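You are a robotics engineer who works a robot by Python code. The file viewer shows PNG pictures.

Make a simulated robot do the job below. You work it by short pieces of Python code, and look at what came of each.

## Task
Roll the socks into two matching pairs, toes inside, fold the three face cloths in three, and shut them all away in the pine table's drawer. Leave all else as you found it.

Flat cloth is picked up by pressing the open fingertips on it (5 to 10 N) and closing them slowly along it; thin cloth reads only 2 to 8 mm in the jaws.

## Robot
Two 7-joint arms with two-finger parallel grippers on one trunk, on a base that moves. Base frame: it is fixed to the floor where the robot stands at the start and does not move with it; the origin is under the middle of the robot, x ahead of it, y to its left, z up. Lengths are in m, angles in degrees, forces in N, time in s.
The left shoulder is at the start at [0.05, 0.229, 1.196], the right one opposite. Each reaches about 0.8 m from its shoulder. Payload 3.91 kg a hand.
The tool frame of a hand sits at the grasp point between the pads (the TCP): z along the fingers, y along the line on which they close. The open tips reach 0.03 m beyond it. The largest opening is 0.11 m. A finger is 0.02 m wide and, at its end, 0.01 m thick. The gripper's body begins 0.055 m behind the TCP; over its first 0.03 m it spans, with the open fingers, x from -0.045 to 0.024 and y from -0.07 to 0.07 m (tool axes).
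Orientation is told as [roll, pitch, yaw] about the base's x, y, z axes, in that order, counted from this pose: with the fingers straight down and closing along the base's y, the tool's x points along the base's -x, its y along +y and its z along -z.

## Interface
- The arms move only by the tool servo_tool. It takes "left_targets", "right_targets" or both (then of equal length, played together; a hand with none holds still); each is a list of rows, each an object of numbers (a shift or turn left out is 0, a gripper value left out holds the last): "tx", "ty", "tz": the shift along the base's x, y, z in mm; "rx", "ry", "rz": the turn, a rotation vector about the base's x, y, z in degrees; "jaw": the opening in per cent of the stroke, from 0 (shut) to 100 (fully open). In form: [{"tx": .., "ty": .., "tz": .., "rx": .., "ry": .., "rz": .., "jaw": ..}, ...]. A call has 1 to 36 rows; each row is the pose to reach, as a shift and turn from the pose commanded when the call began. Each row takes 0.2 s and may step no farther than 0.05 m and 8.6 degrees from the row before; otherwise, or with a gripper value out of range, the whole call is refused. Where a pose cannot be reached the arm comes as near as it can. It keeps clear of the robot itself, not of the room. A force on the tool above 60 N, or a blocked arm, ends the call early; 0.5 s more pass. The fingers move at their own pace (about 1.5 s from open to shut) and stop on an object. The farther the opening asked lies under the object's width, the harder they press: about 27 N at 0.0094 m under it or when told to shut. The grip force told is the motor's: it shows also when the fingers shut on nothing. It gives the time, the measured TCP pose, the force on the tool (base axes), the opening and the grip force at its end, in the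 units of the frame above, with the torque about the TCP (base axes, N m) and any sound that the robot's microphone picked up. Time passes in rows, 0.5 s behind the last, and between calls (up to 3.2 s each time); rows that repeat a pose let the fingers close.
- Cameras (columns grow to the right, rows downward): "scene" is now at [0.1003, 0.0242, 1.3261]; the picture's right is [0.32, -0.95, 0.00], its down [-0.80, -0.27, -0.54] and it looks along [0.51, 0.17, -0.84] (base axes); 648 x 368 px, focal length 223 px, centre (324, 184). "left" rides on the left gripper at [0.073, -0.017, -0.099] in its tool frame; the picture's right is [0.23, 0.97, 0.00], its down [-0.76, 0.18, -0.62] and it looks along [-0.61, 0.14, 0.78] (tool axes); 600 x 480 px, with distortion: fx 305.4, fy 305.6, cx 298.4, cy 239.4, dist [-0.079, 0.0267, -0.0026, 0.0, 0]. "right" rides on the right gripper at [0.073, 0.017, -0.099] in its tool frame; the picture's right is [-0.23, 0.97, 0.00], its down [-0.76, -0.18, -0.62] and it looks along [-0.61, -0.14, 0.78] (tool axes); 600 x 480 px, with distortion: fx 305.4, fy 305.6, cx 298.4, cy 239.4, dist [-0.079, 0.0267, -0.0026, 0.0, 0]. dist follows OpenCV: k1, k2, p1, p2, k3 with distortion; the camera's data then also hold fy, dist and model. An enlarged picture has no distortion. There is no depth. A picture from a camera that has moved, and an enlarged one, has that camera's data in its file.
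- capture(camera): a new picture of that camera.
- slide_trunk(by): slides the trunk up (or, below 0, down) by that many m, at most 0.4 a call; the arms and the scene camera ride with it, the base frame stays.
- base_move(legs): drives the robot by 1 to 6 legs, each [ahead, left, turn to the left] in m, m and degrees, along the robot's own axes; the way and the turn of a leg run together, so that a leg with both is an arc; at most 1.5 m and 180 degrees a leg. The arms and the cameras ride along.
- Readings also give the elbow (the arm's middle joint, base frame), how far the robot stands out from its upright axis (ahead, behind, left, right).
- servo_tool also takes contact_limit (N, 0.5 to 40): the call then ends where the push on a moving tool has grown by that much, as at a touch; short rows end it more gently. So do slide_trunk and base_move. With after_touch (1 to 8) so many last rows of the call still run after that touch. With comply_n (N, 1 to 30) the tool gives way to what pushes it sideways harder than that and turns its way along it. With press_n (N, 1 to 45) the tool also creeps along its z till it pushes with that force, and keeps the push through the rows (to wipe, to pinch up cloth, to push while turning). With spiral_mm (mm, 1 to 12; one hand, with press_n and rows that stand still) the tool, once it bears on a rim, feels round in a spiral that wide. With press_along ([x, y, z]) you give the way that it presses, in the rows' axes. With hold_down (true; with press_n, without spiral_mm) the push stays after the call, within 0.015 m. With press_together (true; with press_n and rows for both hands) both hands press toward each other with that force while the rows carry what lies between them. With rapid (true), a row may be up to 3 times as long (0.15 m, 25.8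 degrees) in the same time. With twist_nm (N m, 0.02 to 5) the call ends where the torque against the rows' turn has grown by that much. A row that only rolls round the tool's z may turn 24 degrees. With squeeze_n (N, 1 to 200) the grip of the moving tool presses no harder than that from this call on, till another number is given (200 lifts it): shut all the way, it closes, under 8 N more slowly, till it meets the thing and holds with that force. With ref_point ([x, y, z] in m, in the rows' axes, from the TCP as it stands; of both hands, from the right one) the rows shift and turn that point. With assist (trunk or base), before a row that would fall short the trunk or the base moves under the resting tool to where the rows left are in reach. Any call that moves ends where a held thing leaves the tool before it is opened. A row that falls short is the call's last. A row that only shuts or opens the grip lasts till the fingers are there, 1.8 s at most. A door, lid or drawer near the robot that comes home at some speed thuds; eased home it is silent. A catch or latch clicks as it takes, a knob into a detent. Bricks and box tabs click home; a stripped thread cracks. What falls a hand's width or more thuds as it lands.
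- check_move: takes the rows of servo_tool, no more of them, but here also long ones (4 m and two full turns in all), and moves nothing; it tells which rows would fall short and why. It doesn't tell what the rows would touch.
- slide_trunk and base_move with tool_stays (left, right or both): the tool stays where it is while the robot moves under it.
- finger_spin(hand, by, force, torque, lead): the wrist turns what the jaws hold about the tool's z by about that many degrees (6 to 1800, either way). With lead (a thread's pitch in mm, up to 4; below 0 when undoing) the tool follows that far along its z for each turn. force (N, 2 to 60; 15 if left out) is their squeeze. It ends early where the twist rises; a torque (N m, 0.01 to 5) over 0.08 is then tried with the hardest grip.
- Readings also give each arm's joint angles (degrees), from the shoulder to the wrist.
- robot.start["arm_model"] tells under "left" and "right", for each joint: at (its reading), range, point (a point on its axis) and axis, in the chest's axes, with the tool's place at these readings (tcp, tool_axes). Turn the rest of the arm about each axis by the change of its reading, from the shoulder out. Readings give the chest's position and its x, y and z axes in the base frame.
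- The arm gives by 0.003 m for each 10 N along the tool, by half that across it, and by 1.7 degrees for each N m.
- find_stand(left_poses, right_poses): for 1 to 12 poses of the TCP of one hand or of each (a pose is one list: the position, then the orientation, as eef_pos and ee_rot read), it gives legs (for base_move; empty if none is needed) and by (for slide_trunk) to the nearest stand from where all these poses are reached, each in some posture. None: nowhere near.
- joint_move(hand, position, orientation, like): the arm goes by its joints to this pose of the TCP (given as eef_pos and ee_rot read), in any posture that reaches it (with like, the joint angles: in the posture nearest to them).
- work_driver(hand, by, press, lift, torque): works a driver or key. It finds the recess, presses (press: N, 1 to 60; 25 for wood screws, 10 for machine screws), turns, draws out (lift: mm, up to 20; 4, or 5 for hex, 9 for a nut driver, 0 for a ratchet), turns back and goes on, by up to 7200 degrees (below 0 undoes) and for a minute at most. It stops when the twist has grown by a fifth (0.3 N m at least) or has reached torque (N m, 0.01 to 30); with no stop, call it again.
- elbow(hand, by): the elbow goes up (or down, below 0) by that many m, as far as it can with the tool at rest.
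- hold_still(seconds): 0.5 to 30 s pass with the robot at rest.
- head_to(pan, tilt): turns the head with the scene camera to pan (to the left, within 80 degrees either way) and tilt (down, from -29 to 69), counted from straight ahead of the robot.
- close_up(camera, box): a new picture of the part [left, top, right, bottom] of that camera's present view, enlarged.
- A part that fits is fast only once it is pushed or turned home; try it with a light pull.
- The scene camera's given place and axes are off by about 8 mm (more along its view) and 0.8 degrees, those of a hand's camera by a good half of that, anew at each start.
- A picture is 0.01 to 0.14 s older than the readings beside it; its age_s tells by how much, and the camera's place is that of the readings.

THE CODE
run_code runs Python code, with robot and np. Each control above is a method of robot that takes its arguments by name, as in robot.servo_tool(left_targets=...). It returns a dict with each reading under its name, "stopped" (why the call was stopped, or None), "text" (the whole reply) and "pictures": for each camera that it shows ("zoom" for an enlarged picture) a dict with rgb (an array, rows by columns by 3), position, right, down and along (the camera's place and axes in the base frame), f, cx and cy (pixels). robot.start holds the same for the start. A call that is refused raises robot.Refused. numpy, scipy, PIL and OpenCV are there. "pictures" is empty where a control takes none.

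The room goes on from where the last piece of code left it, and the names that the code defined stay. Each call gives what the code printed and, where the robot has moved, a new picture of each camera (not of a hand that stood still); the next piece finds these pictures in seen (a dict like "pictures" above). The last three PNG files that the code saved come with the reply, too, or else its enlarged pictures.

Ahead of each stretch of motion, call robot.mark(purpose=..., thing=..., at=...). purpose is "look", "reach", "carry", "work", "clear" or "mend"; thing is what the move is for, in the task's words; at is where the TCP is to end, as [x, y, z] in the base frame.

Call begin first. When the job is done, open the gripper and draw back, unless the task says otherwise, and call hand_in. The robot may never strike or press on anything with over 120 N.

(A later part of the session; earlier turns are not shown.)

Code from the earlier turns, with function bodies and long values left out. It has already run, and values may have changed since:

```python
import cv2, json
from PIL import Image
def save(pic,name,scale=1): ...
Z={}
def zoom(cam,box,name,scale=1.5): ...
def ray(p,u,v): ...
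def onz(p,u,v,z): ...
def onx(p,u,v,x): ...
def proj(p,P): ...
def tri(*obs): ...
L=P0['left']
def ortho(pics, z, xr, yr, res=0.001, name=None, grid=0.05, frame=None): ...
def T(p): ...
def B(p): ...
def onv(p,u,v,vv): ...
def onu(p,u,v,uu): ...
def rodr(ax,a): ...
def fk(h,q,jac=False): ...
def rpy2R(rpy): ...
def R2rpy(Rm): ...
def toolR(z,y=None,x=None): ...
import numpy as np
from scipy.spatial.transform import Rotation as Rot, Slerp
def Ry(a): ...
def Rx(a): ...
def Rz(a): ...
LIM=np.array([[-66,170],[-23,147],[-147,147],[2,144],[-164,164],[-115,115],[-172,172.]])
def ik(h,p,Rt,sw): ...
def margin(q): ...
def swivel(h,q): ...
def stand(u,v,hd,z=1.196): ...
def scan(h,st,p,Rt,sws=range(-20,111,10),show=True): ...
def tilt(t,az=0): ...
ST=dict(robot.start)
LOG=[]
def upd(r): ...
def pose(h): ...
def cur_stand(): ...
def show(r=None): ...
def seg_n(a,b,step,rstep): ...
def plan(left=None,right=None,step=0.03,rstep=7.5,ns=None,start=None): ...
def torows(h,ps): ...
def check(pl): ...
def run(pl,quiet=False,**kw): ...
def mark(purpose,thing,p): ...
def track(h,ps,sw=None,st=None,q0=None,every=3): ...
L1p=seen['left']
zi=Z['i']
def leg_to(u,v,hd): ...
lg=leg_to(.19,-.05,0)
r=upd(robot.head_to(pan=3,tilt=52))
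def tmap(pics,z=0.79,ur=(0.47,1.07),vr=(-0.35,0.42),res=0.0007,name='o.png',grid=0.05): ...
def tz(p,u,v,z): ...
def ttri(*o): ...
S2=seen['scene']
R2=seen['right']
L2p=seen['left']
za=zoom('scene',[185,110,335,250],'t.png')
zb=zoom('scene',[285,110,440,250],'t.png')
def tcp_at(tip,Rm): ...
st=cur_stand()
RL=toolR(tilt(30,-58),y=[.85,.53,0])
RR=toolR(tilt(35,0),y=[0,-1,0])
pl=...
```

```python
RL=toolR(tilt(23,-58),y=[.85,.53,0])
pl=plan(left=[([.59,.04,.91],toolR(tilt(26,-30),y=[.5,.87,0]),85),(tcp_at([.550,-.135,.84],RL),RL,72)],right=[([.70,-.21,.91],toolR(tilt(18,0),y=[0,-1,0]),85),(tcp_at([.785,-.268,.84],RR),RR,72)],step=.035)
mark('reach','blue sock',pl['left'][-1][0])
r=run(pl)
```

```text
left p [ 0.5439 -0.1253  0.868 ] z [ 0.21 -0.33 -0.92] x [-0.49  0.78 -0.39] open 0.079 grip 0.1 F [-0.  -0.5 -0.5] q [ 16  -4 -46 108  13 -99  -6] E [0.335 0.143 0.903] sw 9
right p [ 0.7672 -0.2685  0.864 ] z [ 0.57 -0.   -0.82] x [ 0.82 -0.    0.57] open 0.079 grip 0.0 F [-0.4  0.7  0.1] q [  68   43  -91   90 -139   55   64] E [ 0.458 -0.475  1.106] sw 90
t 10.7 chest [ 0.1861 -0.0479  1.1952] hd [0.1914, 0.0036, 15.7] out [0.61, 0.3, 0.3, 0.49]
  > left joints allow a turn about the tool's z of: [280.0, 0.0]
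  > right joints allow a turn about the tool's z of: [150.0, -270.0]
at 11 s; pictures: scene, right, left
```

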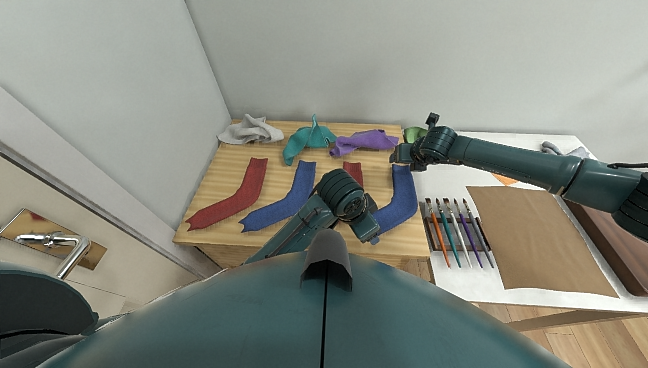

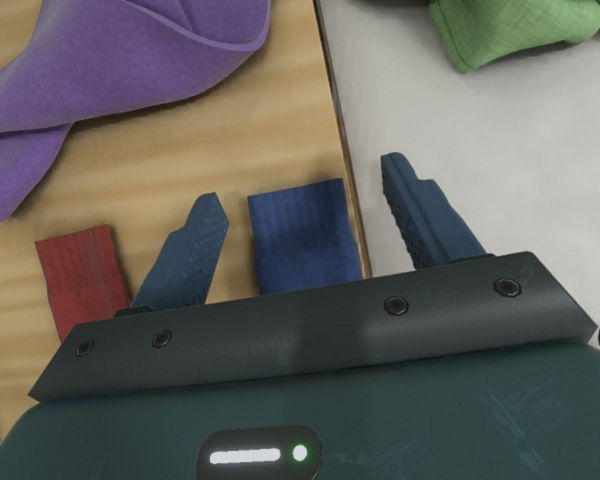

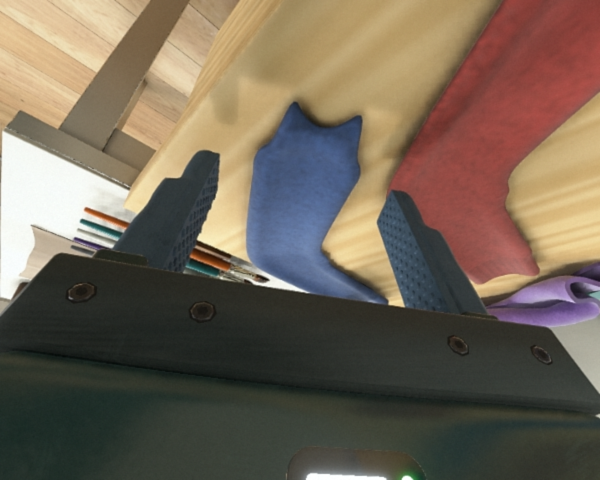

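```python
def draw(pics,z,ur,vr,res,name,polys=(),grid=0.02):
    ortho(pics,z,ur,vr,res,name,grid,frame=B)
    im=np.array(Image.open(name))
    for P in polys:
        P=np.array(P); pts=np.stack([(vr[1]-P[:,1])/res,(ur[1]-P[:,0])/res],1).round().astype(np.int32)
        cv2.polylines(im,[pts],True,(255,0,255),1,cv2.LINE_AA)
    Image.fromarray(im).save(name)
def foot(tip,Rm,op):
    out=[]
    for s in (1,-1):
        out.append([np.array(tip)+Rm[:,1]*s*(op/2+a)+Rm[:,0]*b for a,b in ((0,-.01),(0,.01),(.01,.01),(.01,-.01))])
    return out
R3=seen['right'];L3=seen['left']
draw([L3],.80,(.48,.68),(-.28,-.02),.0003,'o1.png',foot([.550,-.135,.8],RL,.079))
draw([R3],.80,(.72,.90),(-.36,-.08),.0003,'o2.png',foot([.785,-.268,.8],RR,.079))
print(ttri((L3,295,101),(R2,292,225)),ttri((L3,360,115),(R2,269,194)))
print(ttri((L3,537,275),(R3,36,241)))
```

```text
(array([ 0.5283, -0.1238,  0.8026]), np.float64(0.0019)) (array([ 0.5566, -0.105 ,  0.8011]), np.float64(0.0008))
(array([ 0.793 , -0.0795,  0.8109]), np.float64(0.0003))
at 11 s; pictures: o1.png, o2.png
```

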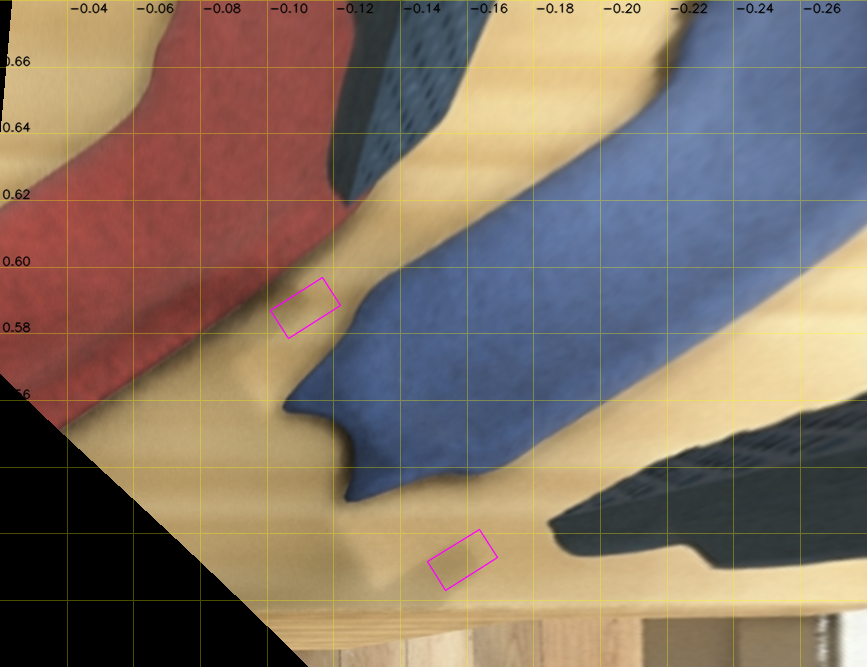

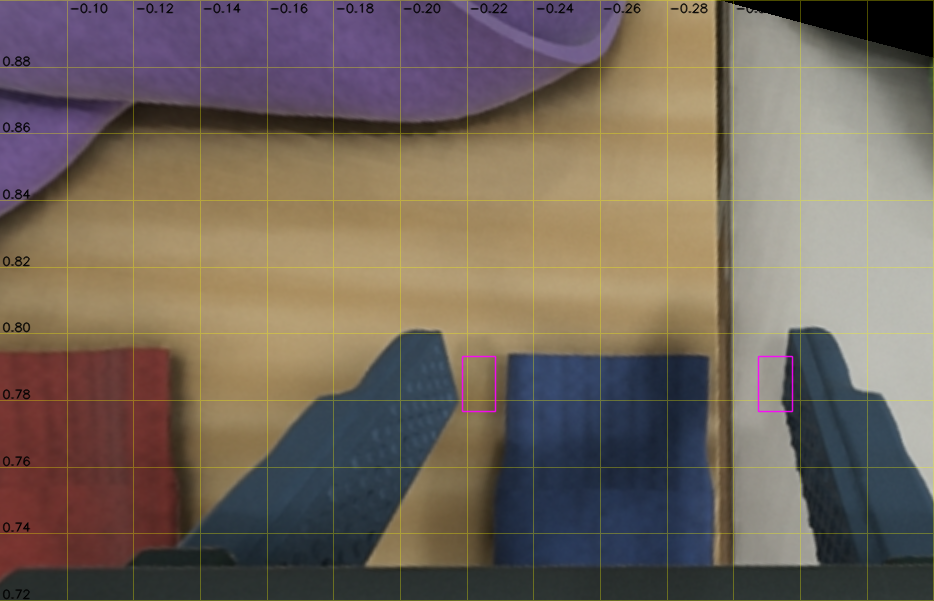

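```python
def tipz(h):
    p,Rm=pose(h); t=p+0.03*Rm[:,2]; o=ST[h+'_opening']/2
    return min((t+Rm[:,0]*a+Rm[:,1]*b)[2] for a in(-.01,.01) for b in (-o-.01,o+.01))
def tcp_low(tip,Rm):
    "TCP so that the lowest fingertip edge is at tip z"
    t=np.array(tip,float); t[2]+=0.01*abs(Rm[2,0]); return t-0.03*Rm[:,2]
pl=plan(left=[(tcp_low([.554,-.141,.812],RL),RL,66),(tcp_low([.554,-.141,.785],RL),RL,66)],right=[(tcp_low([.773,-.262,.812],RR),RR,70),(tcp_low([.773,-.262,.785],RR),RR,70)],ns=[2,9])
mark('reach','blue sock',pl['left'][-1][0])
r=run(pl,contact_limit=3); print(tipz('left'),tipz('right'))
```

```text
STOPPED: stopped in row 7 (right hand): the force on the tool changed by as much as was asked; the commanded pose now lies on the row's line, as far along as the tool got
left p [ 0.5481 -0.1309  0.8341] z [ 0.21 -0.33 -0.92] x [-0.49  0.78 -0.39] open 0.0731 grip 0.0 F [-0.  -0.5 -0.6] q [ 15  -4 -47 102  12 -92  -7] E [0.328 0.147 0.901] sw 9
right p [ 0.7563 -0.2612  0.834 ] z [ 0.57 -0.   -0.82] x [ 0.82 -0.    0.57] open 0.076 grip 0.0 F [-0.   0.6  0.6] q [  65   42  -93   90 -143   53   68] E [ 0.457 -0.469  1.093] sw 91
t 13.2 chest [ 0.1861 -0.0478  1.1962] hd [0.1914, 0.0036, 15.7] out [0.6, 0.3, 0.3, 0.48]
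  > left joints allow a turn about the tool's z of: [270.0, 0.0]
  > right joints allow a turn about the tool's z of: [140.0, -280.0]
  > stopped in row 7 (right hand): the force on the tool changed by as much as was asked; the commanded pose now lies on the row's line, as far along as the tool got
0.8025731983316262 0.8036739849893315
at 13 s; pictures: scene, right, left
```

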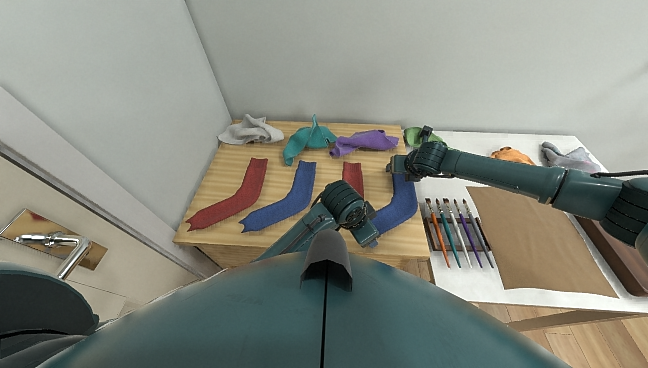

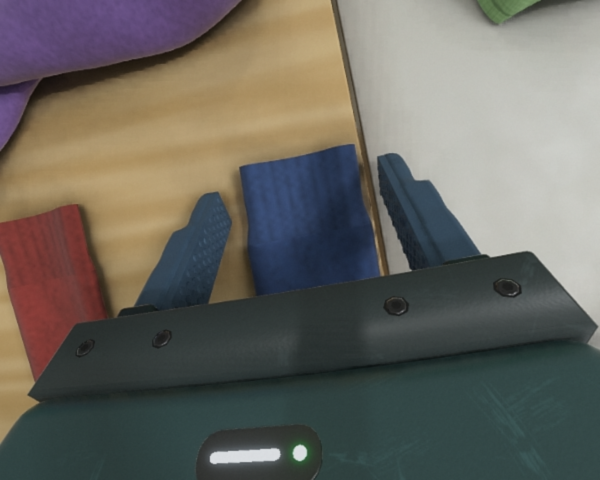

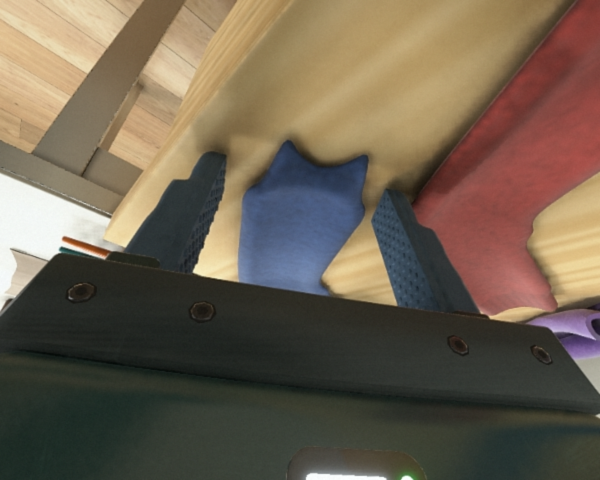

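```python
p,Rm=pose('left')
r=run(plan(left=[(p-[0,0,.012],Rm)],ns=[5]),contact_limit=2.5,quiet=True); print(tipz('left'))
pL,RmL=pose('left'); pR,RmR=pose('right')
mark('work','blue sock',pL)
r=run(plan(left=[(pL+[0,0,.001],None,60),(None,None,0),(None,None,0)],right=[(pR+[0,0,.0012],None,64),(None,None,0),(None,None,0)],ns=[1,7,2]),squeeze_n=10)
```

```text
STOPPED: stopped in row 3 (left hand): the force on the tool changed by as much as was asked; the commanded pose now lies on the row's line, as far along as the tool got
left p [ 0.5471 -0.1309  0.8328] z [ 0.21 -0.33 -0.92] x [-0.49  0.78 -0.39] open 0.0731 grip 0.0 F [-0.3  0.3  0.2] q [ 15  -4 -47 102  12 -92  -7] E [0.327 0.147 0.901] sw 9
right p [ 0.7564 -0.261   0.834 ] z [ 0.57 -0.   -0.82] x [ 0.82 -0.    0.57] open 0.076 grip 0.0 F [-0.2  0.6  0.1] q [  65   42  -93   90 -143   53   68] E [ 0.457 -0.469  1.093] sw 91
t 14.3 chest [ 0.1861 -0.0478  1.1962] hd [0.1914, 0.0036, 15.7] out [0.6, 0.3, 0.3, 0.48]
  > left joints allow a turn about the tool's z of: [270.0, 0.0]
  > stopped in row 3 (left hand): the force on the tool changed by as much as was asked; the commanded pose now lies on the row's line, as far along as the tool got
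0.8012731983316262
left p [ 0.5471 -0.1312  0.8334] z [ 0.21 -0.33 -0.92] x [-0.49  0.78 -0.39] open 0.0051 grip 11.8 F [ 0.  -0.7  0.2] q [ 15  -4 -47 102  12 -92  -7] E [0.327 0.147 0.901] sw 9
right p [ 0.7564 -0.2608  0.8355] z [ 0.57 -0.   -0.82] x [ 0.82 -0.    0.57] open 0.0056 grip 10.2 F [-0.3  0.8 -0.2] q [  65   42  -92   90 -143   53   68] E [ 0.457 -0.469  1.094] sw 91
t 20.5 chest [ 0.1861 -0.0478  1.1962] hd [0.1914, 0.0036, 15.7] out [0.6, 0.3, 0.3, 0.48]
  > left_mean force: [0.38, -0.65, -0.55]
  > right_mean force: [-0.38, 0.65, -0.3]
  > left joints allow a turn about the tool's z of: [270.0, 0.0]
  > right joints allow a turn about the tool's z of: [140.0, -280.0]
at 21 s; pictures: scene, right, left
```

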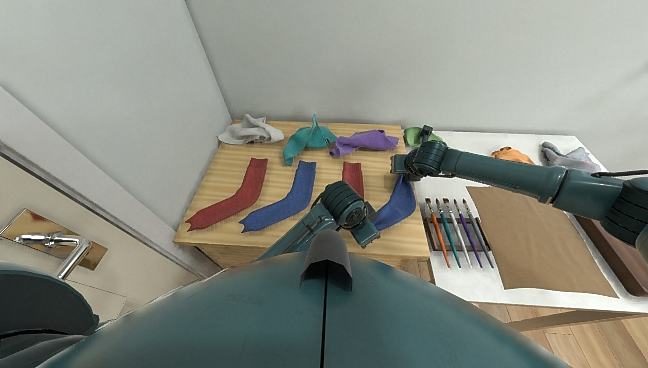

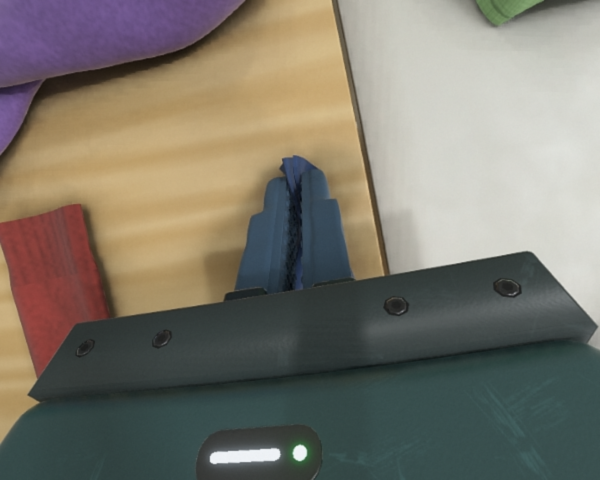

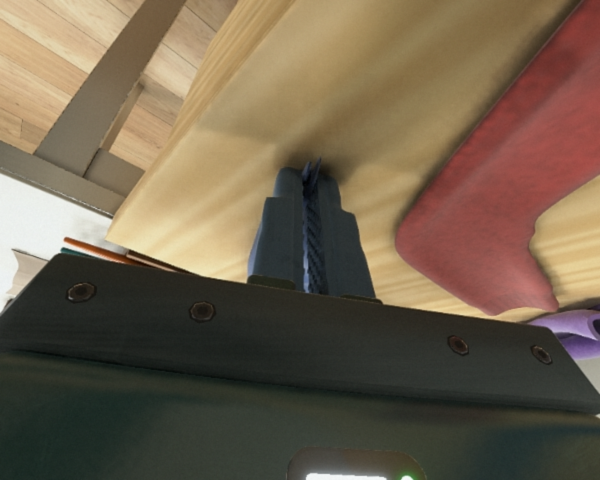

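```python
ZT=0.801
pL,RmL=pose('left'); pR,RmR=pose('right')
d=np.array([0,.303,0])
pl=plan(left=[(pL+[0,.01,.06],),(pL+[0,.05,.12],),(pL+[0,.15,.13],)],right=[(pR+[0,.01,.06],),(pR+[0,.05,.12],),(pR+[0,.15,.13],)],step=.025)
mark('carry','blue sock',pL+d+[0,0,.015])
r=run(pl)
zoom('scene',[240,130,440,260],'z1.png',2);
```

```text
left p [0.5471 0.0193 0.9636] z [ 0.21 -0.33 -0.92] x [-0.48  0.78 -0.39] open 0.0051 grip 11.8 F [ 0.2 -0.8 -0.6] q [  26   18  -34  130   42 -112    1] E [0.384 0.267 0.937] sw 29
right p [ 0.7567 -0.1109  0.9653] z [ 0.57 -0.   -0.82] x [0.82 0.   0.57] open 0.0056 grip 9.9 F [-0.4  0.8 -0.7] q [  78   24  -88   92 -134   76   74] E [ 0.522 -0.383  1.138] sw 84
t 23.2 chest [ 0.1859 -0.0481  1.1967] hd [0.1914, 0.0036, 15.7] out [0.6, 0.3, 0.38, 0.39]
  > left joints allow a turn about the tool's z of: [200.0, -170.0]
  > right joints allow a turn about the tool's z of: [120.0, -270.0]
at 23 s; pictures: scene, right, left, z1.png
```

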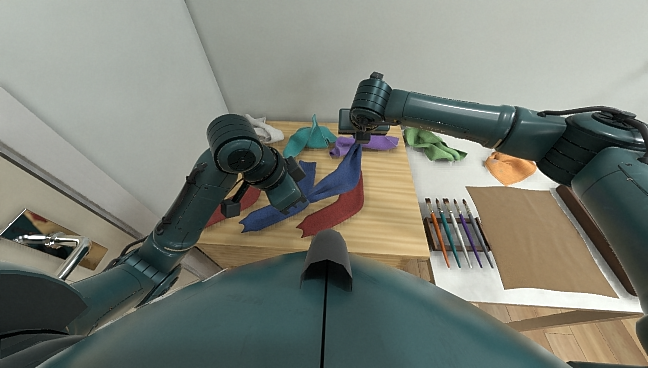

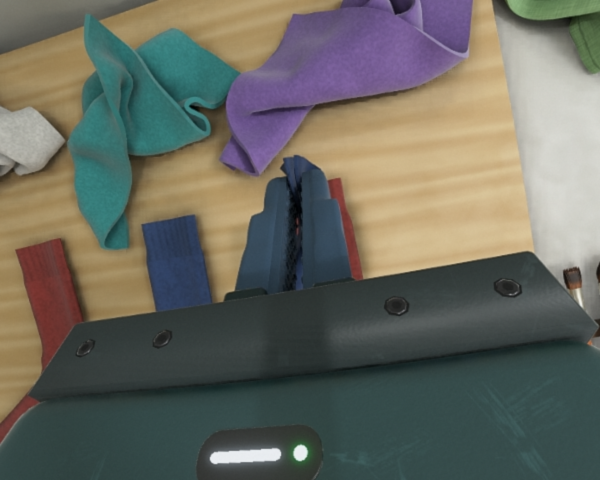

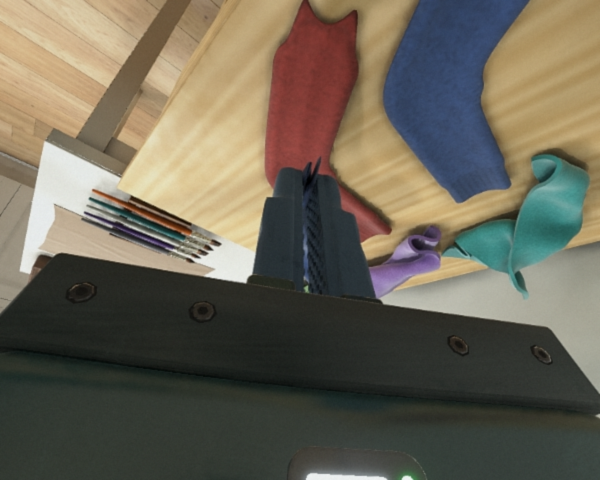

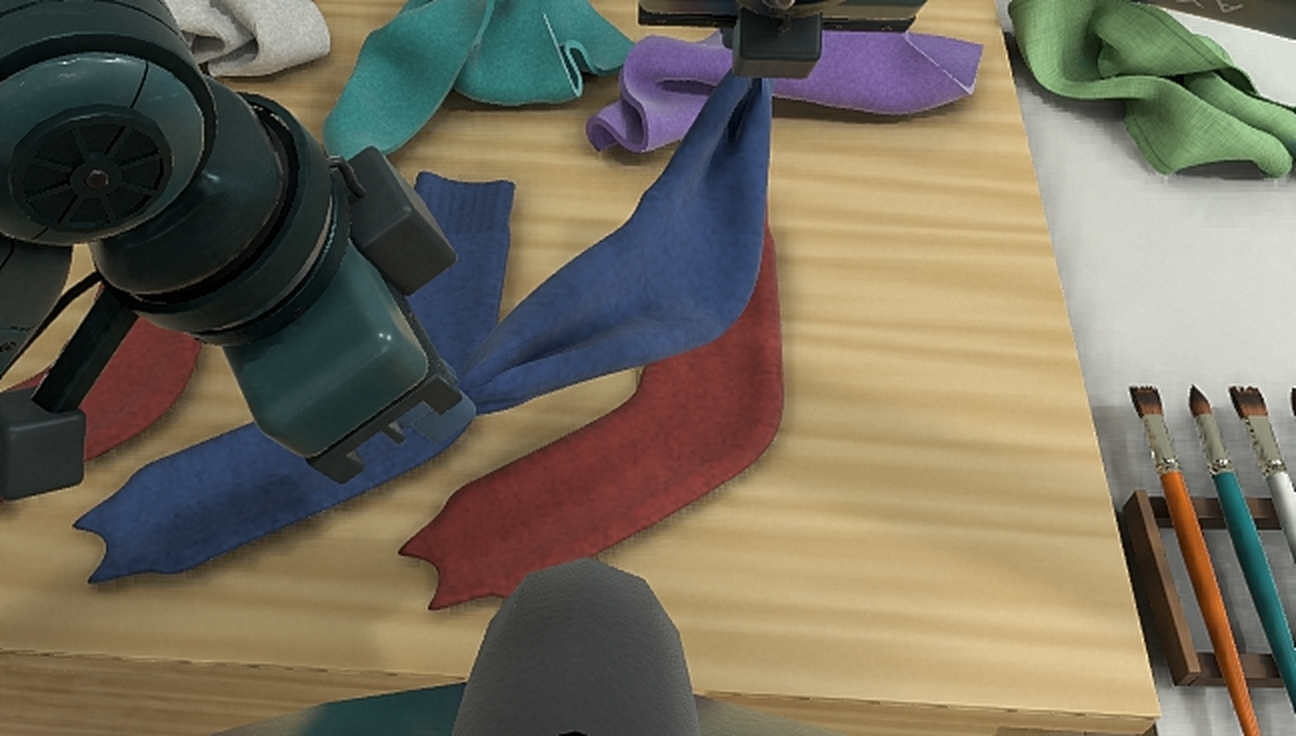

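```python
zl=zoom('scene',[0,195,130,295],'z1.png',2)
st=cur_stand()
for tl,az in ((23,-58),(33,-58),(33,-40),(40,-45)):
    Rm=toolR(tilt(tl,az),y=[-np.sin(np.radians(az)),np.cos(np.radians(az)),0])
    for tip in ([.554,.09,.88],[.554,.162,.82]):
        print(tl,az,tip,'W',tcp_at(tip,Rm)-.19*Rm[:,2]); scan('left',st,tcp_at(tip,Rm),Rm,(0,10,20))
```

```text
23 -58 [0.554, 0.09, 0.88] W [0.5084 0.1629 1.0825]
   10 [   5    9   -8  130   29 -114  -32] m1 E [0.28 0.22 0.89]
   10 [   5    9   -8  130 -151  114  148] m1 E [0.28 0.22 0.89]
   20 [   7   17  -13  130   36 -109  -24] m6 E [0.29 0.27 0.9 ]
   20 [   7   17  -13  130 -144  109  156] m6 E [0.29 0.27 0.9 ]
23 -58 [0.554, 0.162, 0.82] W [0.5084 0.2349 1.0225]
   0 [  -2    0   11  123   23 -111  -59] m4 E [0.25 0.18 0.89]
   0 [  -2    0   11  123 -157  111  121] m4 E [0.25 0.18 0.89]
   10 [  -3    8    6  123   30 -107  -51] m8 E [0.24 0.23 0.89]
   10 [  -3    8    6  123 -150  107  129] m8 E [0.24 0.23 0.89]
   20 [  -4   17    1  123   37 -102  -43] m13 E [0.24 0.27 0.9 ]
   20 [  -4   17    1  123 -143  102  137] m13 E [0.24 0.27 0.9 ]
33 -58 [0.554, 0.09, 0.88] W [0.4905 0.1916 1.0645]
   0 [  -1    0    3  132   30 -110  -45] m5 E [0.25 0.18 0.89]
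   0 [  -1    0    3  132 -150  110  135] m5 E [0.25 0.18 0.89]
   10 [  -1    9   -2  132   36 -105  -37] m10 E [0.25 0.23 0.89]
   10 [  -1    9   -2  132 -144  105  143] m10 E [0.25 0.23 0.89]
   20 [ -1  18  -6 132  42 -99 -29] m12 E [0.25 0.27 0.9 ]
   20 [  -1   18   -6  132 -138   99  151] m12 E [0.25 0.27 0.9 ]
33 -58 [0.554, 0.162, 0.82] W [0.4905 0.2636 1.0045]
   0 [  -5   -2   18  122   33 -105  -64] m10 E [0.23 0.18 0.89]
   0 [  -5   -2   18  122 -147  105  116] m10 E [0.23 0.18 0.89]
   10 [  -7    7   13  122   39 -100  -56] m15 E [0.22 0.22 0.89]
   10 [  -7    7   13  122 -141  100  124] m15 E [0.22 0.22 0.89]
   20 [ -9  15   8 122  45 -94 -50] m21 E [0.21 0.26 0.9 ]
   20 [  -9   15    8  122 -135   94  130] m21 E [0.21 0.26 0.9 ]
33 -40 [0.554, 0.09, 0.88] W [0.4622 0.167  1.0645]
   0 [  -7    0   -3  137   19 -102  -28] m7 E [0.22 0.18 0.89]
   0 [  -7    0   -3  137 -161  102  152] m3 E [0.22 0.18 0.89]
   10 [ -6  10  -7 137  24 -98 -19] m7 E [0.23 0.23 0.89]
   10 [  -6   10   -7  137 -156   98  161] m7 E [0.23 0.23 0.89]
   20 [ -4  19 -12 137  29 -94 -10] m7 E [0.23 0.28 0.9 ]
   20 [  -4   19  -12  137 -151   94  170] m2 E [0.23 0.28 0.9 ]
33 -40 [0.554, 0.162, 0.82] W [0.4622 0.239  1.0045]
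   0 [-12  -3  14 128  26 -95 -47] m16 E [0.19 0.17 0.89]
   0 [ -12   -3   14  128 -154   95  133] m10 E [0.19 0.17 0.89]
   10 [-13   6  10 128  31 -91 -39] m16 E [0.18 0.22 0.89]
   10 [ -13    6   10  128 -149   91  141] m15 E [0.18 0.22 0.89]
   20 [-15  14   5 128  35 -86 -31] m16 E [0.18 0.26 0.9 ]
   20 [ -15   14    5  128 -145   86  149] m16 E [0.18 0.26 0.9 ]
40 -45 [0.554, 0.09, 0.88] W [0.454  0.19   1.0485]
   0 [-10   0   2 136  28 -96 -37] m8 E [0.2  0.18 0.89]
   0 [ -10    0    2  136 -152   96  143] m8 E [0.2  0.18 0.89]
   10 [-10   9  -2 136  32 -91 -29] m8 E [0.2  0.23 0.89]
   10 [ -10    9   -2  136 -148   91  151] m8 E [0.2  0.23 0.89]
   20 [-10  18  -6 136  35 -86 -21] m8 E [0.21 0.27 0.9 ]
   20 [ -10   18   -6  136 -145   86  159] m8 E [0.21 0.27 0.9 ]
40 -45 [0.554, 0.162, 0.82] W [0.454  0.262  0.9885]
   0 [-12  -5  20 126  36 -93 -57] m18 E [0.19 0.16 0.89]
   0 [ -12   -5   20  126 -144   93  123] m18 E [0.19 0.16 0.89]
   10 [-15   4  15 126  40 -87 -50] m18 E [0.17 0.21 0.89]
   10 [ -15    4   15  126 -140   87  130] m18 E [0.17 0.21 0.89]
   20 [-17  12  11 126  44 -81 -43] m18 E [0.17 0.25 0.9 ]
   20 [ -17   12   11  126 -136   81  137] m18 E [0.17 0.25 0.9 ]
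at 23 s; pictures: z1.png
```

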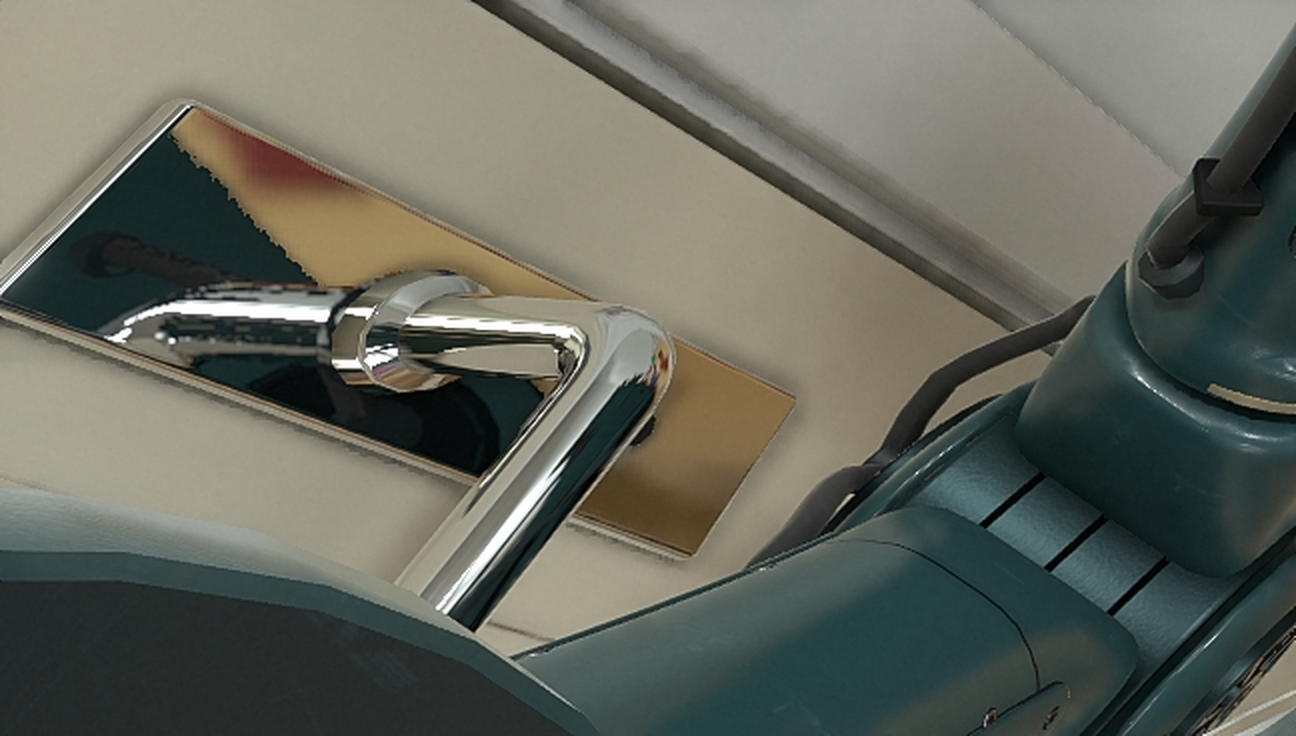

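```python
hz=Z['h']
print('lever bend',ttri((zl,312,172),(hz,247,197)))
print('plate top corner',ttri((zl,95,52),(hz,186,146)),'plate bottom',ttri((zl,397,199),(hz,258,229)))
R4=seen['right']; L4=seen['left']
print('blue1 cuff',tz(R4,142,224,.808),tz(R4,195,213,.808),'red1 cuff',tz(R4,16,249,.808),tz(R4,62,238,.808))
print('toe of blue1',ttri((L,204,254),(L1p,449,98)),tz(L1p,440,55,.802),tz(L1p,449,98,.802))
```

```text
lever bend (array([0.4184, 0.3326, 1.0089]), np.float64(0.0005))
plate top corner (array([0.4372, 0.3777, 1.07  ]), np.float64(0.0004)) plate bottom (array([0.4395, 0.38  , 0.9198]), np.float64(0.0))
blue1 cuff [0.7888 0.0643 0.808 ] [0.7887 0.0054 0.808 ] red1 cuff [0.7904 0.2267 0.808 ] [0.7918 0.1631 0.808 ]
toe of blue1 (array([0.557 , 0.2029, 0.7984]), np.float64(0.0009)) [0.5235 0.1851 0.802 ] [0.5527 0.2012 0.802 ]
at 23 s; pictures: none, as the robot has not moved
```

```python
RL2=toolR(tilt(32,-53),y=[np.sin(np.radians(53)),np.cos(np.radians(53)),0])
pl=plan(left=[(tcp_low([.553,.085,.885],RL2),RL2),(tcp_low([.551,.15,.84],RL2),RL2),(tcp_low([.551,.165,.813],RL2),RL2)],
        right=[(tcp_low([.772,-.043,.885],RR),RR),(tcp_low([.770,.02,.84],RR),RR),(tcp_low([.770,.035,.813],RR),RR)],step=.02)
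check(pl)
r=run(pl)
zoom('scene',[220,130,400,250],'z1.png',2);
```

```text
11 rows; every row is in reach
STOPPED: stopped in row 3 (left hand): the arm was blocked (upper arm on something outside); the commanded pose is now the measured one
left p [0.5451 0.0344 0.9522] z [ 0.23 -0.37 -0.9 ] x [-0.49  0.76 -0.44] open 0.0051 grip 11.6 F [ 0.  -0.6 -0.8] q [  23   24  -33  132   44 -105    0] E [0.362 0.295 0.937] sw 32
right p [ 0.7553 -0.0919  0.9518] z [ 0.57  0.   -0.82] x [0.82 0.01 0.57] open 0.0056 grip 10.1 F [-0.1  0.4 -0.3] q [  77   20  -89   90 -136   76   75] E [ 0.525 -0.367  1.13 ] sw 84
t 25.0 chest [ 0.1861 -0.0479  1.1965] hd [0.1914, 0.0038, 15.7] out [0.6, 0.3, 0.41, 0.38]
  > left joints allow a turn about the tool's z of: [200.0, -180.0]
  > right joints allow a turn about the tool's z of: [120.0, -270.0]
  > the left upper arm leant on something, up to 58 N
  > hardest press of base, trunk or arm so far: 54 N
  > stops so far: 1
  > stopped in row 3 (left hand): the arm was blocked (upper arm on something outside); the commanded pose is now the measured one
at 25 s; hardest press of base, trunk or arm so far: 54 N; pictures: scene, right, left, z1.png
```

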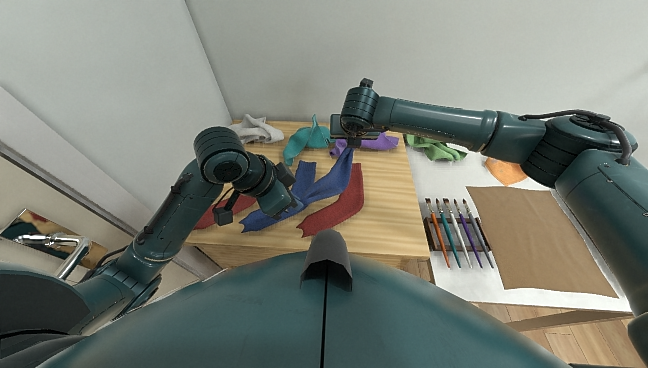

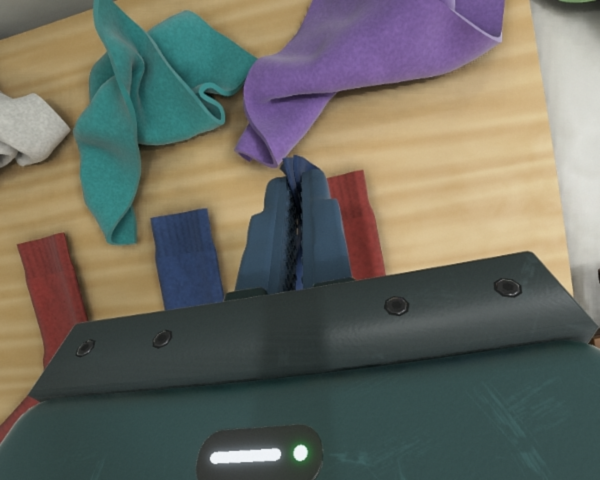

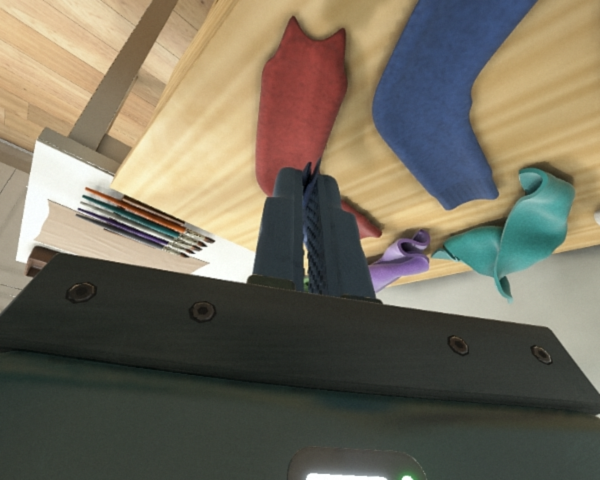

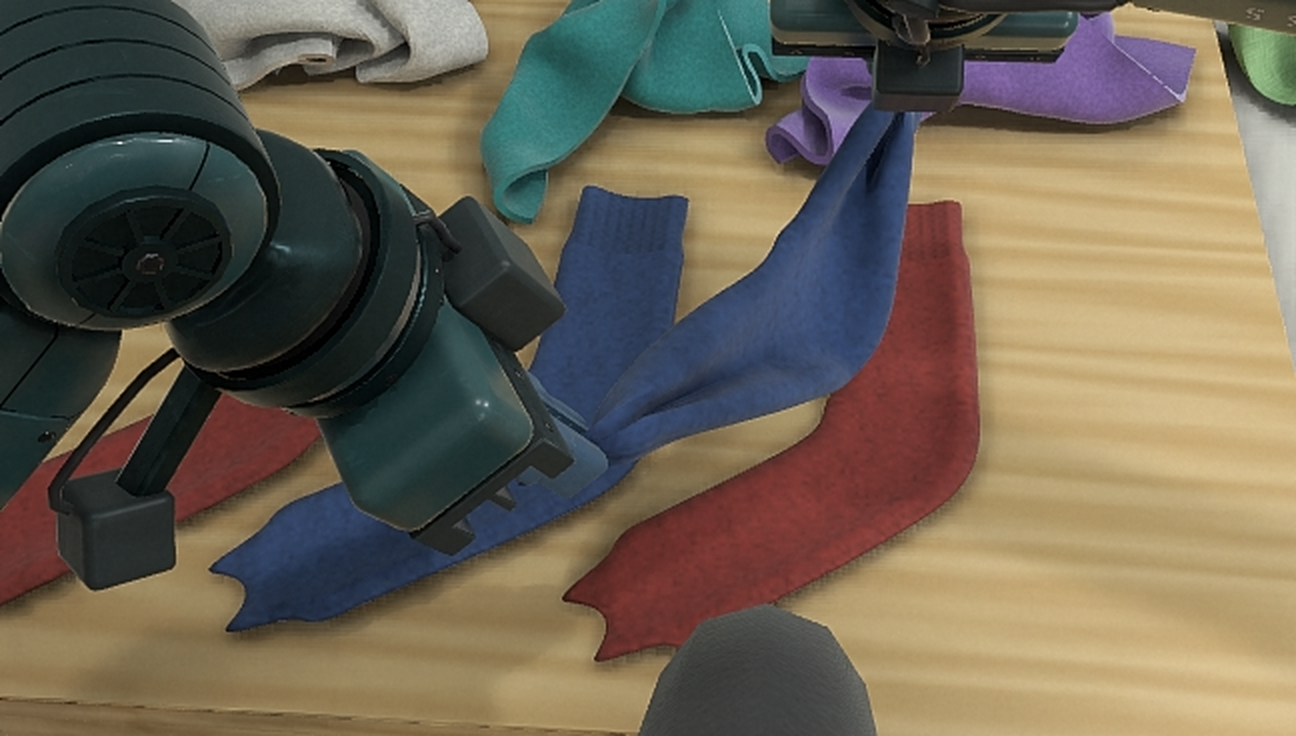

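```python
zl2=zoom('scene',[0,195,130,295],'z1.png',1.5)
def simq(h,ps,q0=None,st=None,sub=3,wl=None):
    c,Rc=st or cur_stand(); q=np.array(ST[h+'_joint angles'] if q0 is None else q0,float); out=[]
    for (p,Rm,j) in ps:
        pc=Rc.T@(p-c); Rt=Rc.T@Rm
        for it in range(sub*3):
            tcp,Rq,pts,axs=fk(h,q,True)
            e=np.r_[pc-tcp,Rot.from_matrix(Rt@Rq.T).as_rotvec()]
            J=np.vstack([np.cross(axs,tcp-pts).T,axs.T])
            w=np.ones(7) if wl is None else wl.copy()
            for k in range(3):
                dq=w*(J.T@np.linalg.solve((J*w)@J.T+1e-5*np.eye(6),e*0.5))
                qn=q+np.degrees(dq); bad=(qn<LIM[:,0]+2)&(dq<0)|(qn>LIM[:,1]-2)&(dq>0)
                if not bad.any(): break
                w[bad]=0
            q=q+np.degrees(dq)
        tcp,Rq,pts=fk(h,q)
        out.append((q.copy(),Rc@pts[3]+c,Rc@pts[5]+c,np.linalg.norm(pc-tcp),np.degrees(Rot.from_matrix(Rt@Rq.T).magnitude())))
    return out
seq=[dict(robot.start)]+[l for l in LOG if 'left_eef_pos' in l]
for a,b in zip(seq[:-1],seq[1:]):
    for hh in ('left','right'):
        qa=np.array(a[hh+'_joint angles']);qb=np.array(b[hh+'_joint angles'])
        if np.abs(qa-qb).max()<4: continue
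        A=fk(hh,qa);Bq=fk(hh,qb); rv=Rot.from_matrix(Bq[1]@A[1].T).as_rotvec()
        ps=[(A[0]+(Bq[0]-A[0])*f,Rot.from_rotvec(rv*f).as_matrix()@A[1],0) for f in np.linspace(0,1,15)[1:]]
        o=simq(hh,ps,qa,(np.zeros(3),np.eye(3)))
        print(hh,'sw %.0f -> %.0f, pinv %.0f'%(swivel(hh,qa),swivel(hh,qb),swivel(hh,o[-1][0])),np.round(qb),np.round(o[-1][0]))
```

```text
left sw 20 -> 10, pinv 9 [  12.    9.   -1.  120.    9. -101.    6.] [  12.    9.   -0.  119.    8. -101.    6.]
right sw 95 -> 85, pinv 86 [  77.   29.  -90.  103. -102.   86.   58.] [  78.   29.  -91.  103. -102.   86.   59.]
left sw 10 -> 9, pinv 5 [ 16.  -4. -46. 108.  13. -99.  -6.] [ 14.  -7. -44. 108.  10. -99. -10.]
right sw 85 -> 90, pinv 91 [  68.   43.  -91.   90. -139.   55.   64.] [  69.   43.  -92.   91. -139.   55.   64.]
left sw 9 -> 9, pinv 9 [ 15.  -4. -47. 102.  12. -92.  -7.] [ 15.  -4. -47. 102.  12. -92.  -7.]
right sw 90 -> 91, pinv 90 [  65.   42.  -93.   90. -143.   53.   68.] [  65.   42.  -92.   90. -143.   53.   68.]
left sw 9 -> 29, pinv 27 [  26.   18.  -34.  130.   42. -112.    1.] [  25.   17.  -33.  130.   41. -113.   -0.]
right sw 91 -> 84, pinv 83 [  78.   24.  -88.   92. -134.   76.   74.] [  78.   23.  -87.   92. -135.   77.   73.]
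left sw 29 -> 32, pinv 30 [  23.   24.  -33.  132.   44. -105.    0.] [  21.   22.  -31.  132.   42. -107.   -1.]
at 26 s; hardest press of base, trunk or arm so far: 54 N; pictures: z1.png
```

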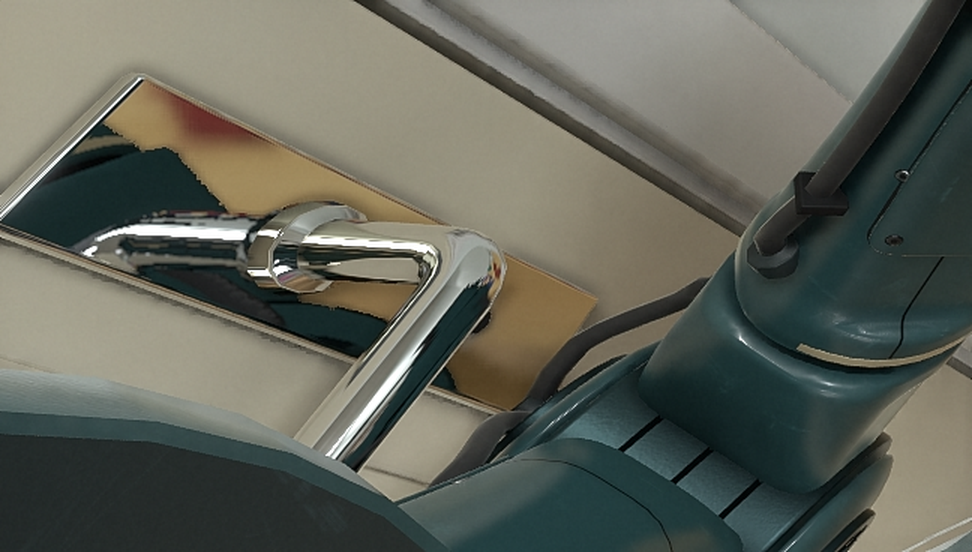

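```python
def segd(P,a,b):
    a=np.array(a,float);b=np.array(b,float); t=np.clip((P-a)@(b-a)/((b-a)@(b-a)),0,1); return np.linalg.norm(P-(a+t[:,None]*(b-a)),axis=1)
def boxd(P,lo,hi):
    d=np.maximum(np.maximum(np.array(lo)-P,P-np.array(hi)),0); return np.linalg.norm(d,axis=1)
def world_d(P):
    return {'lever':np.minimum(segd(P,[.28,.333,1.009],[.42,.333,1.009]),segd(P,[.42,.333,1.009],[.42,.39,1.009]))-.011,
            'wall':np.where(P[:,0]>.45,.365,.378)-P[:,1],'back':1.03-P[:,0],
            'table':boxd(P,[.495,-.298,.64],[1.02,.36,.801]),'white':boxd(P,[.405,-1.1,.70],[1.03,-.30,.80])}
def hand_pts(h,p,Rm):
    s=-1 if h=='left' else 1
    loc=[(x,y,z) for x in(-.045,.024) for y in(-.07,0,.07) for z in(-.055,-.085)]
    body=p+np.array(loc)@Rm.T
    cam=p+np.array([[.078,.017*s,-.108]])@Rm.T
    return body,cam
def clear(pl,st=None,q0=None,verbose=True):
    c,Rc=st or cur_stand(); worst=9; res={}
    for h,ps in pl.items():
        o=simq(h,ps,None if q0 is None else q0[h],(c,Rc),sub=2); S=c+Rc@np.array([.05,.229 if h=='left' else -.229,0]); best=(9,); mm=999; err=0
        for i,((q,E,W,ep,er),(p,Rm,j)) in enumerate(zip(o,ps)):
            f=np.linspace(0,1,8)[:,None]; body,cam=hand_pts(h,p,Rm)
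            for nm,P,rad in (('upper',S+(E-S)*f,.062),('fore',E+(W-E)*f,.055),('wrist',W+(p-.10*Rm[:,2]-W)*f,.048),('body',body,0),('cam',cam,.024)):
                for k,dv in world_d(P).items():
                    v=dv.min()-rad
                    if v<best[0]: best=(round(float(v),3),nm,k,i)
            mm=min(mm,margin(q)); err=max(err,ep+er/200)
        if verbose: print(' ',h,'clear',best,'margin %.0f err %.3f'%(mm,err),'end q',np.round(o[-1][0]).astype(int),'E',np.round(o[-1][1],2))
        worst=min(worst,best[0]); res[h]=o
    return worst,res
def go(pl,minc=0.012,**kw):
    w,_=clear(pl)
    if w<minc: print('NOT RUN: clearance',w); return None
    return run(pl,**kw)
lg=leg_to(.19,-.13,10); print(lg)
mark('mend','blue sock',[.53,.015,.95])
r=upd(robot.base_move(legs=[lg])); show(r)
pl=plan(left=[(tcp_low([.553,.085,.885],RL2),RL2),(tcp_low([.551,.15,.84],RL2),RL2),(tcp_low([.551,.165,.813],RL2),RL2)],
        right=[(tcp_low([.772,-.043,.885],RR),RR),(tcp_low([.770,.02,.84],RR),RR),(tcp_low([.770,.035,.813],RR),RR)],step=.02)
clear(pl); check(pl);
```

```text
[-0.0024435460908387567, -0.08206862916124147, 10.0]
left p [0.5299 0.0138 0.9523] z [ 0.29 -0.32 -0.9 ] x [-0.61  0.66 -0.44] open 0.0051 grip 11.8 F [ 0.3 -0.5 -0.7] q [  23   24  -33  132   44 -105    0] E [0.305 0.238 0.937] sw 32
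right p [ 0.759  -0.0737  0.9517] z [ 0.56  0.1  -0.82] x [0.8  0.15 0.57] open 0.0056 grip 9.5 F [ 0.   0.4 -0.4] q [  77   20  -89   90 -136   76   75] E [ 0.582 -0.385  1.13 ] sw 84
t 27.4 chest [ 0.1909 -0.1299  1.1963] hd [0.2176, -0.0769, 25.6] out [0.6, 0.3, 0.41, 0.38]
  > hardest press of base, trunk or arm so far: 54 N
  > stops so far: 1
  left clear (-0.018, 'fore', 'lever', 8) margin 13 err 0.000 end q [  1  42 -10 112  63 -76 -41] E [0.19 0.31 0.96]
  right clear (0.062, 'body', 'table', 10) margin 15 err 0.000 end q [  67   -8  -94   53 -144   70   85] E [ 0.55 -0.24  1.08]
11 rows; every row is in reach
at 27 s; hardest press of base, trunk or arm so far: 54 N; pictures: scene, right, left
```

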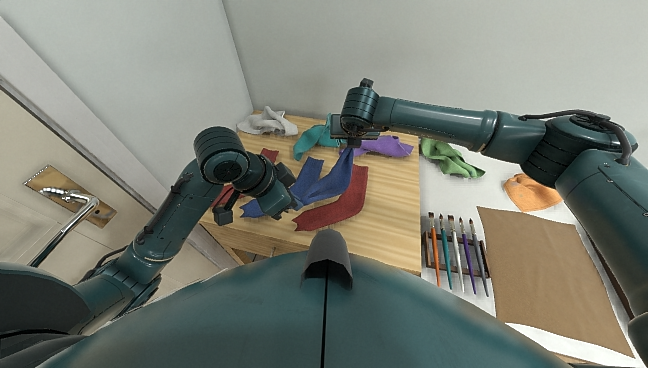

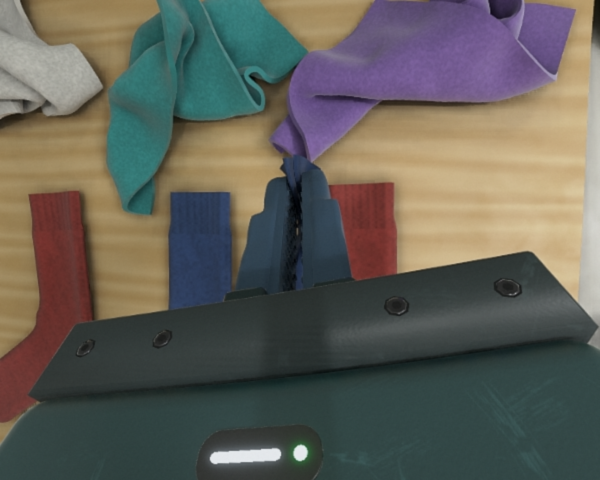

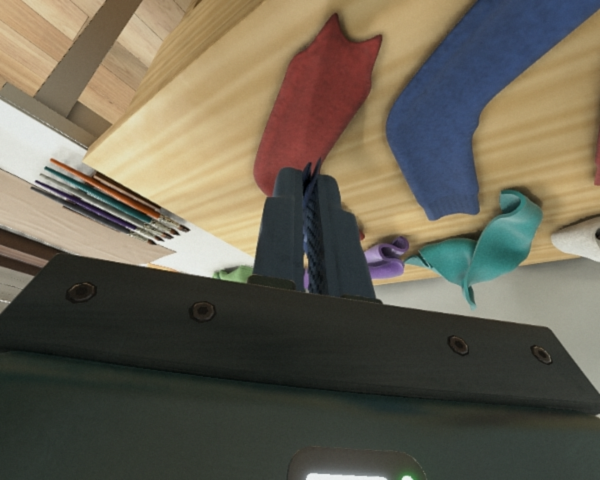

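```python
def Rt_az(tl,az,flip=False):
    y=np.array([-np.sin(np.radians(az)),np.cos(np.radians(az)),0]); return toolR(tilt(tl,az),y=-y if flip else y)
def q_at_sw(h,sw):
    c,Rc=cur_stand(); p,Rm=pose(h); q=np.array(ST[h+'_joint angles']); qs,E=ik(h,Rc.T@(p-c),Rc.T@Rm,sw)
    qs=[q+((x-q+180)%360-180) for x in qs]; return min(qs,key=lambda x:np.abs(x-q).sum()),Rc@E+c
for sw in (32,15):
  q0,E=q_at_sw('left',sw); print('sw',sw,np.round(q0),E)
  for tl,az in ((23,-50),(20,-40),(25,-35),(15,-50)):
    Rm=Rt_az(tl,az); print(tl,az,end='')
    pl=plan(left=[(tcp_low([.553,.085,.885],Rm),Rm),(tcp_low([.551,.15,.84],Rm),Rm),(tcp_low([.551,.165,.813],Rm),Rm)],step=.02)
    clear(pl,q0={'left':q0})
```

```text
sw 32 [  22.   23.  -32.  132.   43. -106.    0.] [0.3044 0.237  0.9354]
23 -50  left clear (-0.013, 'fore', 'lever', 8) margin 11 err 0.000 end q [  7  41 -16 114  55 -84 -31] E [0.21 0.31 0.96]
20 -40  left clear (-0.005, 'fore', 'lever', 8) margin 10 err 0.000 end q [  7  40 -18 116  48 -86 -19] E [0.21 0.3  0.96]
25 -35  left clear (0.001, 'fore', 'lever', 9) margin 11 err 0.000 end q [  2  40 -14 118  47 -81 -16] E [0.19 0.3  0.95]
15 -50  left clear (-0.015, 'upper', 'lever', 8) margin 8 err 0.000 end q [ 13  40 -23 113  51 -91 -26] E [0.24 0.31 0.97]
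sw 15 [  15.   10.  -23.  132.   32. -115.  -13.] [0.2884 0.1651 0.9046]
23 -50  left clear (0.035, 'fore', 'lever', 10) margin 1 err 0.000 end q [  3  26  -3 114  45 -97 -42] E [0.21 0.24 0.92]
20 -40  left clear (0.049, 'fore', 'lever', 10) margin 0 err 0.000 end q [  3  24  -5 116  38 -98 -31] E [0.21 0.23 0.91]
25 -35  left clear (0.049, 'fore', 'lever', 10) margin 1 err 0.000 end q [ -1  22  -1 118  38 -93 -29] E [0.19 0.22 0.91]
15 -50  left clear (0.038, 'fore', 'lever', 10) margin -0 err 0.000 end q [   9   28  -11  113   42 -101  -35] E [0.24 0.26 0.93]
at 27 s; hardest press of base, trunk or arm so far: 54 N; pictures: none, as the robot has not moved
```

```python
mark('mend','blue sock',pose('left')[0])
r=upd(robot.elbow(hand='left',by=-0.028)); show(r)
RL2=Rt_az(23,-48)
pl=plan(left=[(tcp_low([.553,.085,.885],RL2),RL2),(tcp_low([.551,.15,.84],RL2),RL2),(tcp_low([.551,.165,.813],RL2),RL2)],
        right=[(tcp_low([.772,-.043,.885],RR),RR),(tcp_low([.770,.02,.84],RR),RR),(tcp_low([.770,.035,.813],RR),RR)],step=.02)
mark('carry','blue sock',pl['left'][-1][0])
r=go(pl,minc=.025)
zoom('scene',[220,130,400,250],'z1.png',2);
```

```text
left p [0.5301 0.0135 0.9519] z [ 0.29 -0.32 -0.9 ] x [-0.62  0.66 -0.43] open 0.0051 grip 11.5 F [ 0.1 -0.4 -0.6] q [  17   14  -25  132   36 -113   -9] E [0.292 0.185 0.911] sw 20
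right p [ 0.759  -0.0745  0.9516] z [ 0.56  0.1  -0.82] x [0.81 0.15 0.57] open 0.0056 grip 8.9 F [-0.1  0.7 -0.3] q [  77   20  -89   90 -136   76   75] E [ 0.582 -0.385  1.13 ] sw 84
t 28.2 chest [ 0.191  -0.1307  1.1962] hd [0.2177, -0.0772, 25.6] out [0.6, 0.3, 0.36, 0.38]
  > hardest press of base, trunk or arm so far: 54 N
  > stops so far: 1
  left clear (0.03, 'fore', 'lever', 10) margin 3 err 0.000 end q [  3  29  -6 114  47 -93 -37] E [0.21 0.26 0.93]
  right clear (0.062, 'body', 'table', 10) margin 15 err 0.000 end q [  67   -8  -94   53 -144   70   85] E [ 0.55 -0.24  1.08]
left p [0.5437 0.1724 0.8453] z [ 0.26 -0.29 -0.92] x [-0.61  0.69 -0.39] open 0.0051 grip 11.5 F [ 0.2 -0.6 -0.5] q [  7  43 -18 114  55 -82 -28] E [0.211 0.317 0.971] sw 52
right p [0.7528 0.0348 0.8436] z [ 0.58  0.   -0.82] x [ 0.82 -0.    0.58] open 0.0056 grip 9.6 F [-0.3  0.4 -0.2] q [  67   -8  -94   53 -145   70   85] E [ 0.545 -0.238  1.076] sw 80
t 31.0 chest [ 0.1914 -0.1321  1.1964] hd [0.2177, -0.0772, 25.6] out [0.61, 0.3, 0.51, 0.3]
  > left joints allow a turn about the tool's z of: [150.0, -190.0]
  > right joints allow a turn about the tool's z of: [90.0, -270.0]
  > the left forearm leant on something, up to 31 N
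  > hardest press of base, trunk or arm so far: 54 N
  > stops so far: 1
at 31 s; hardest press of base, trunk or arm so far: 54 N; pictures: scene, right, left, z1.png
```

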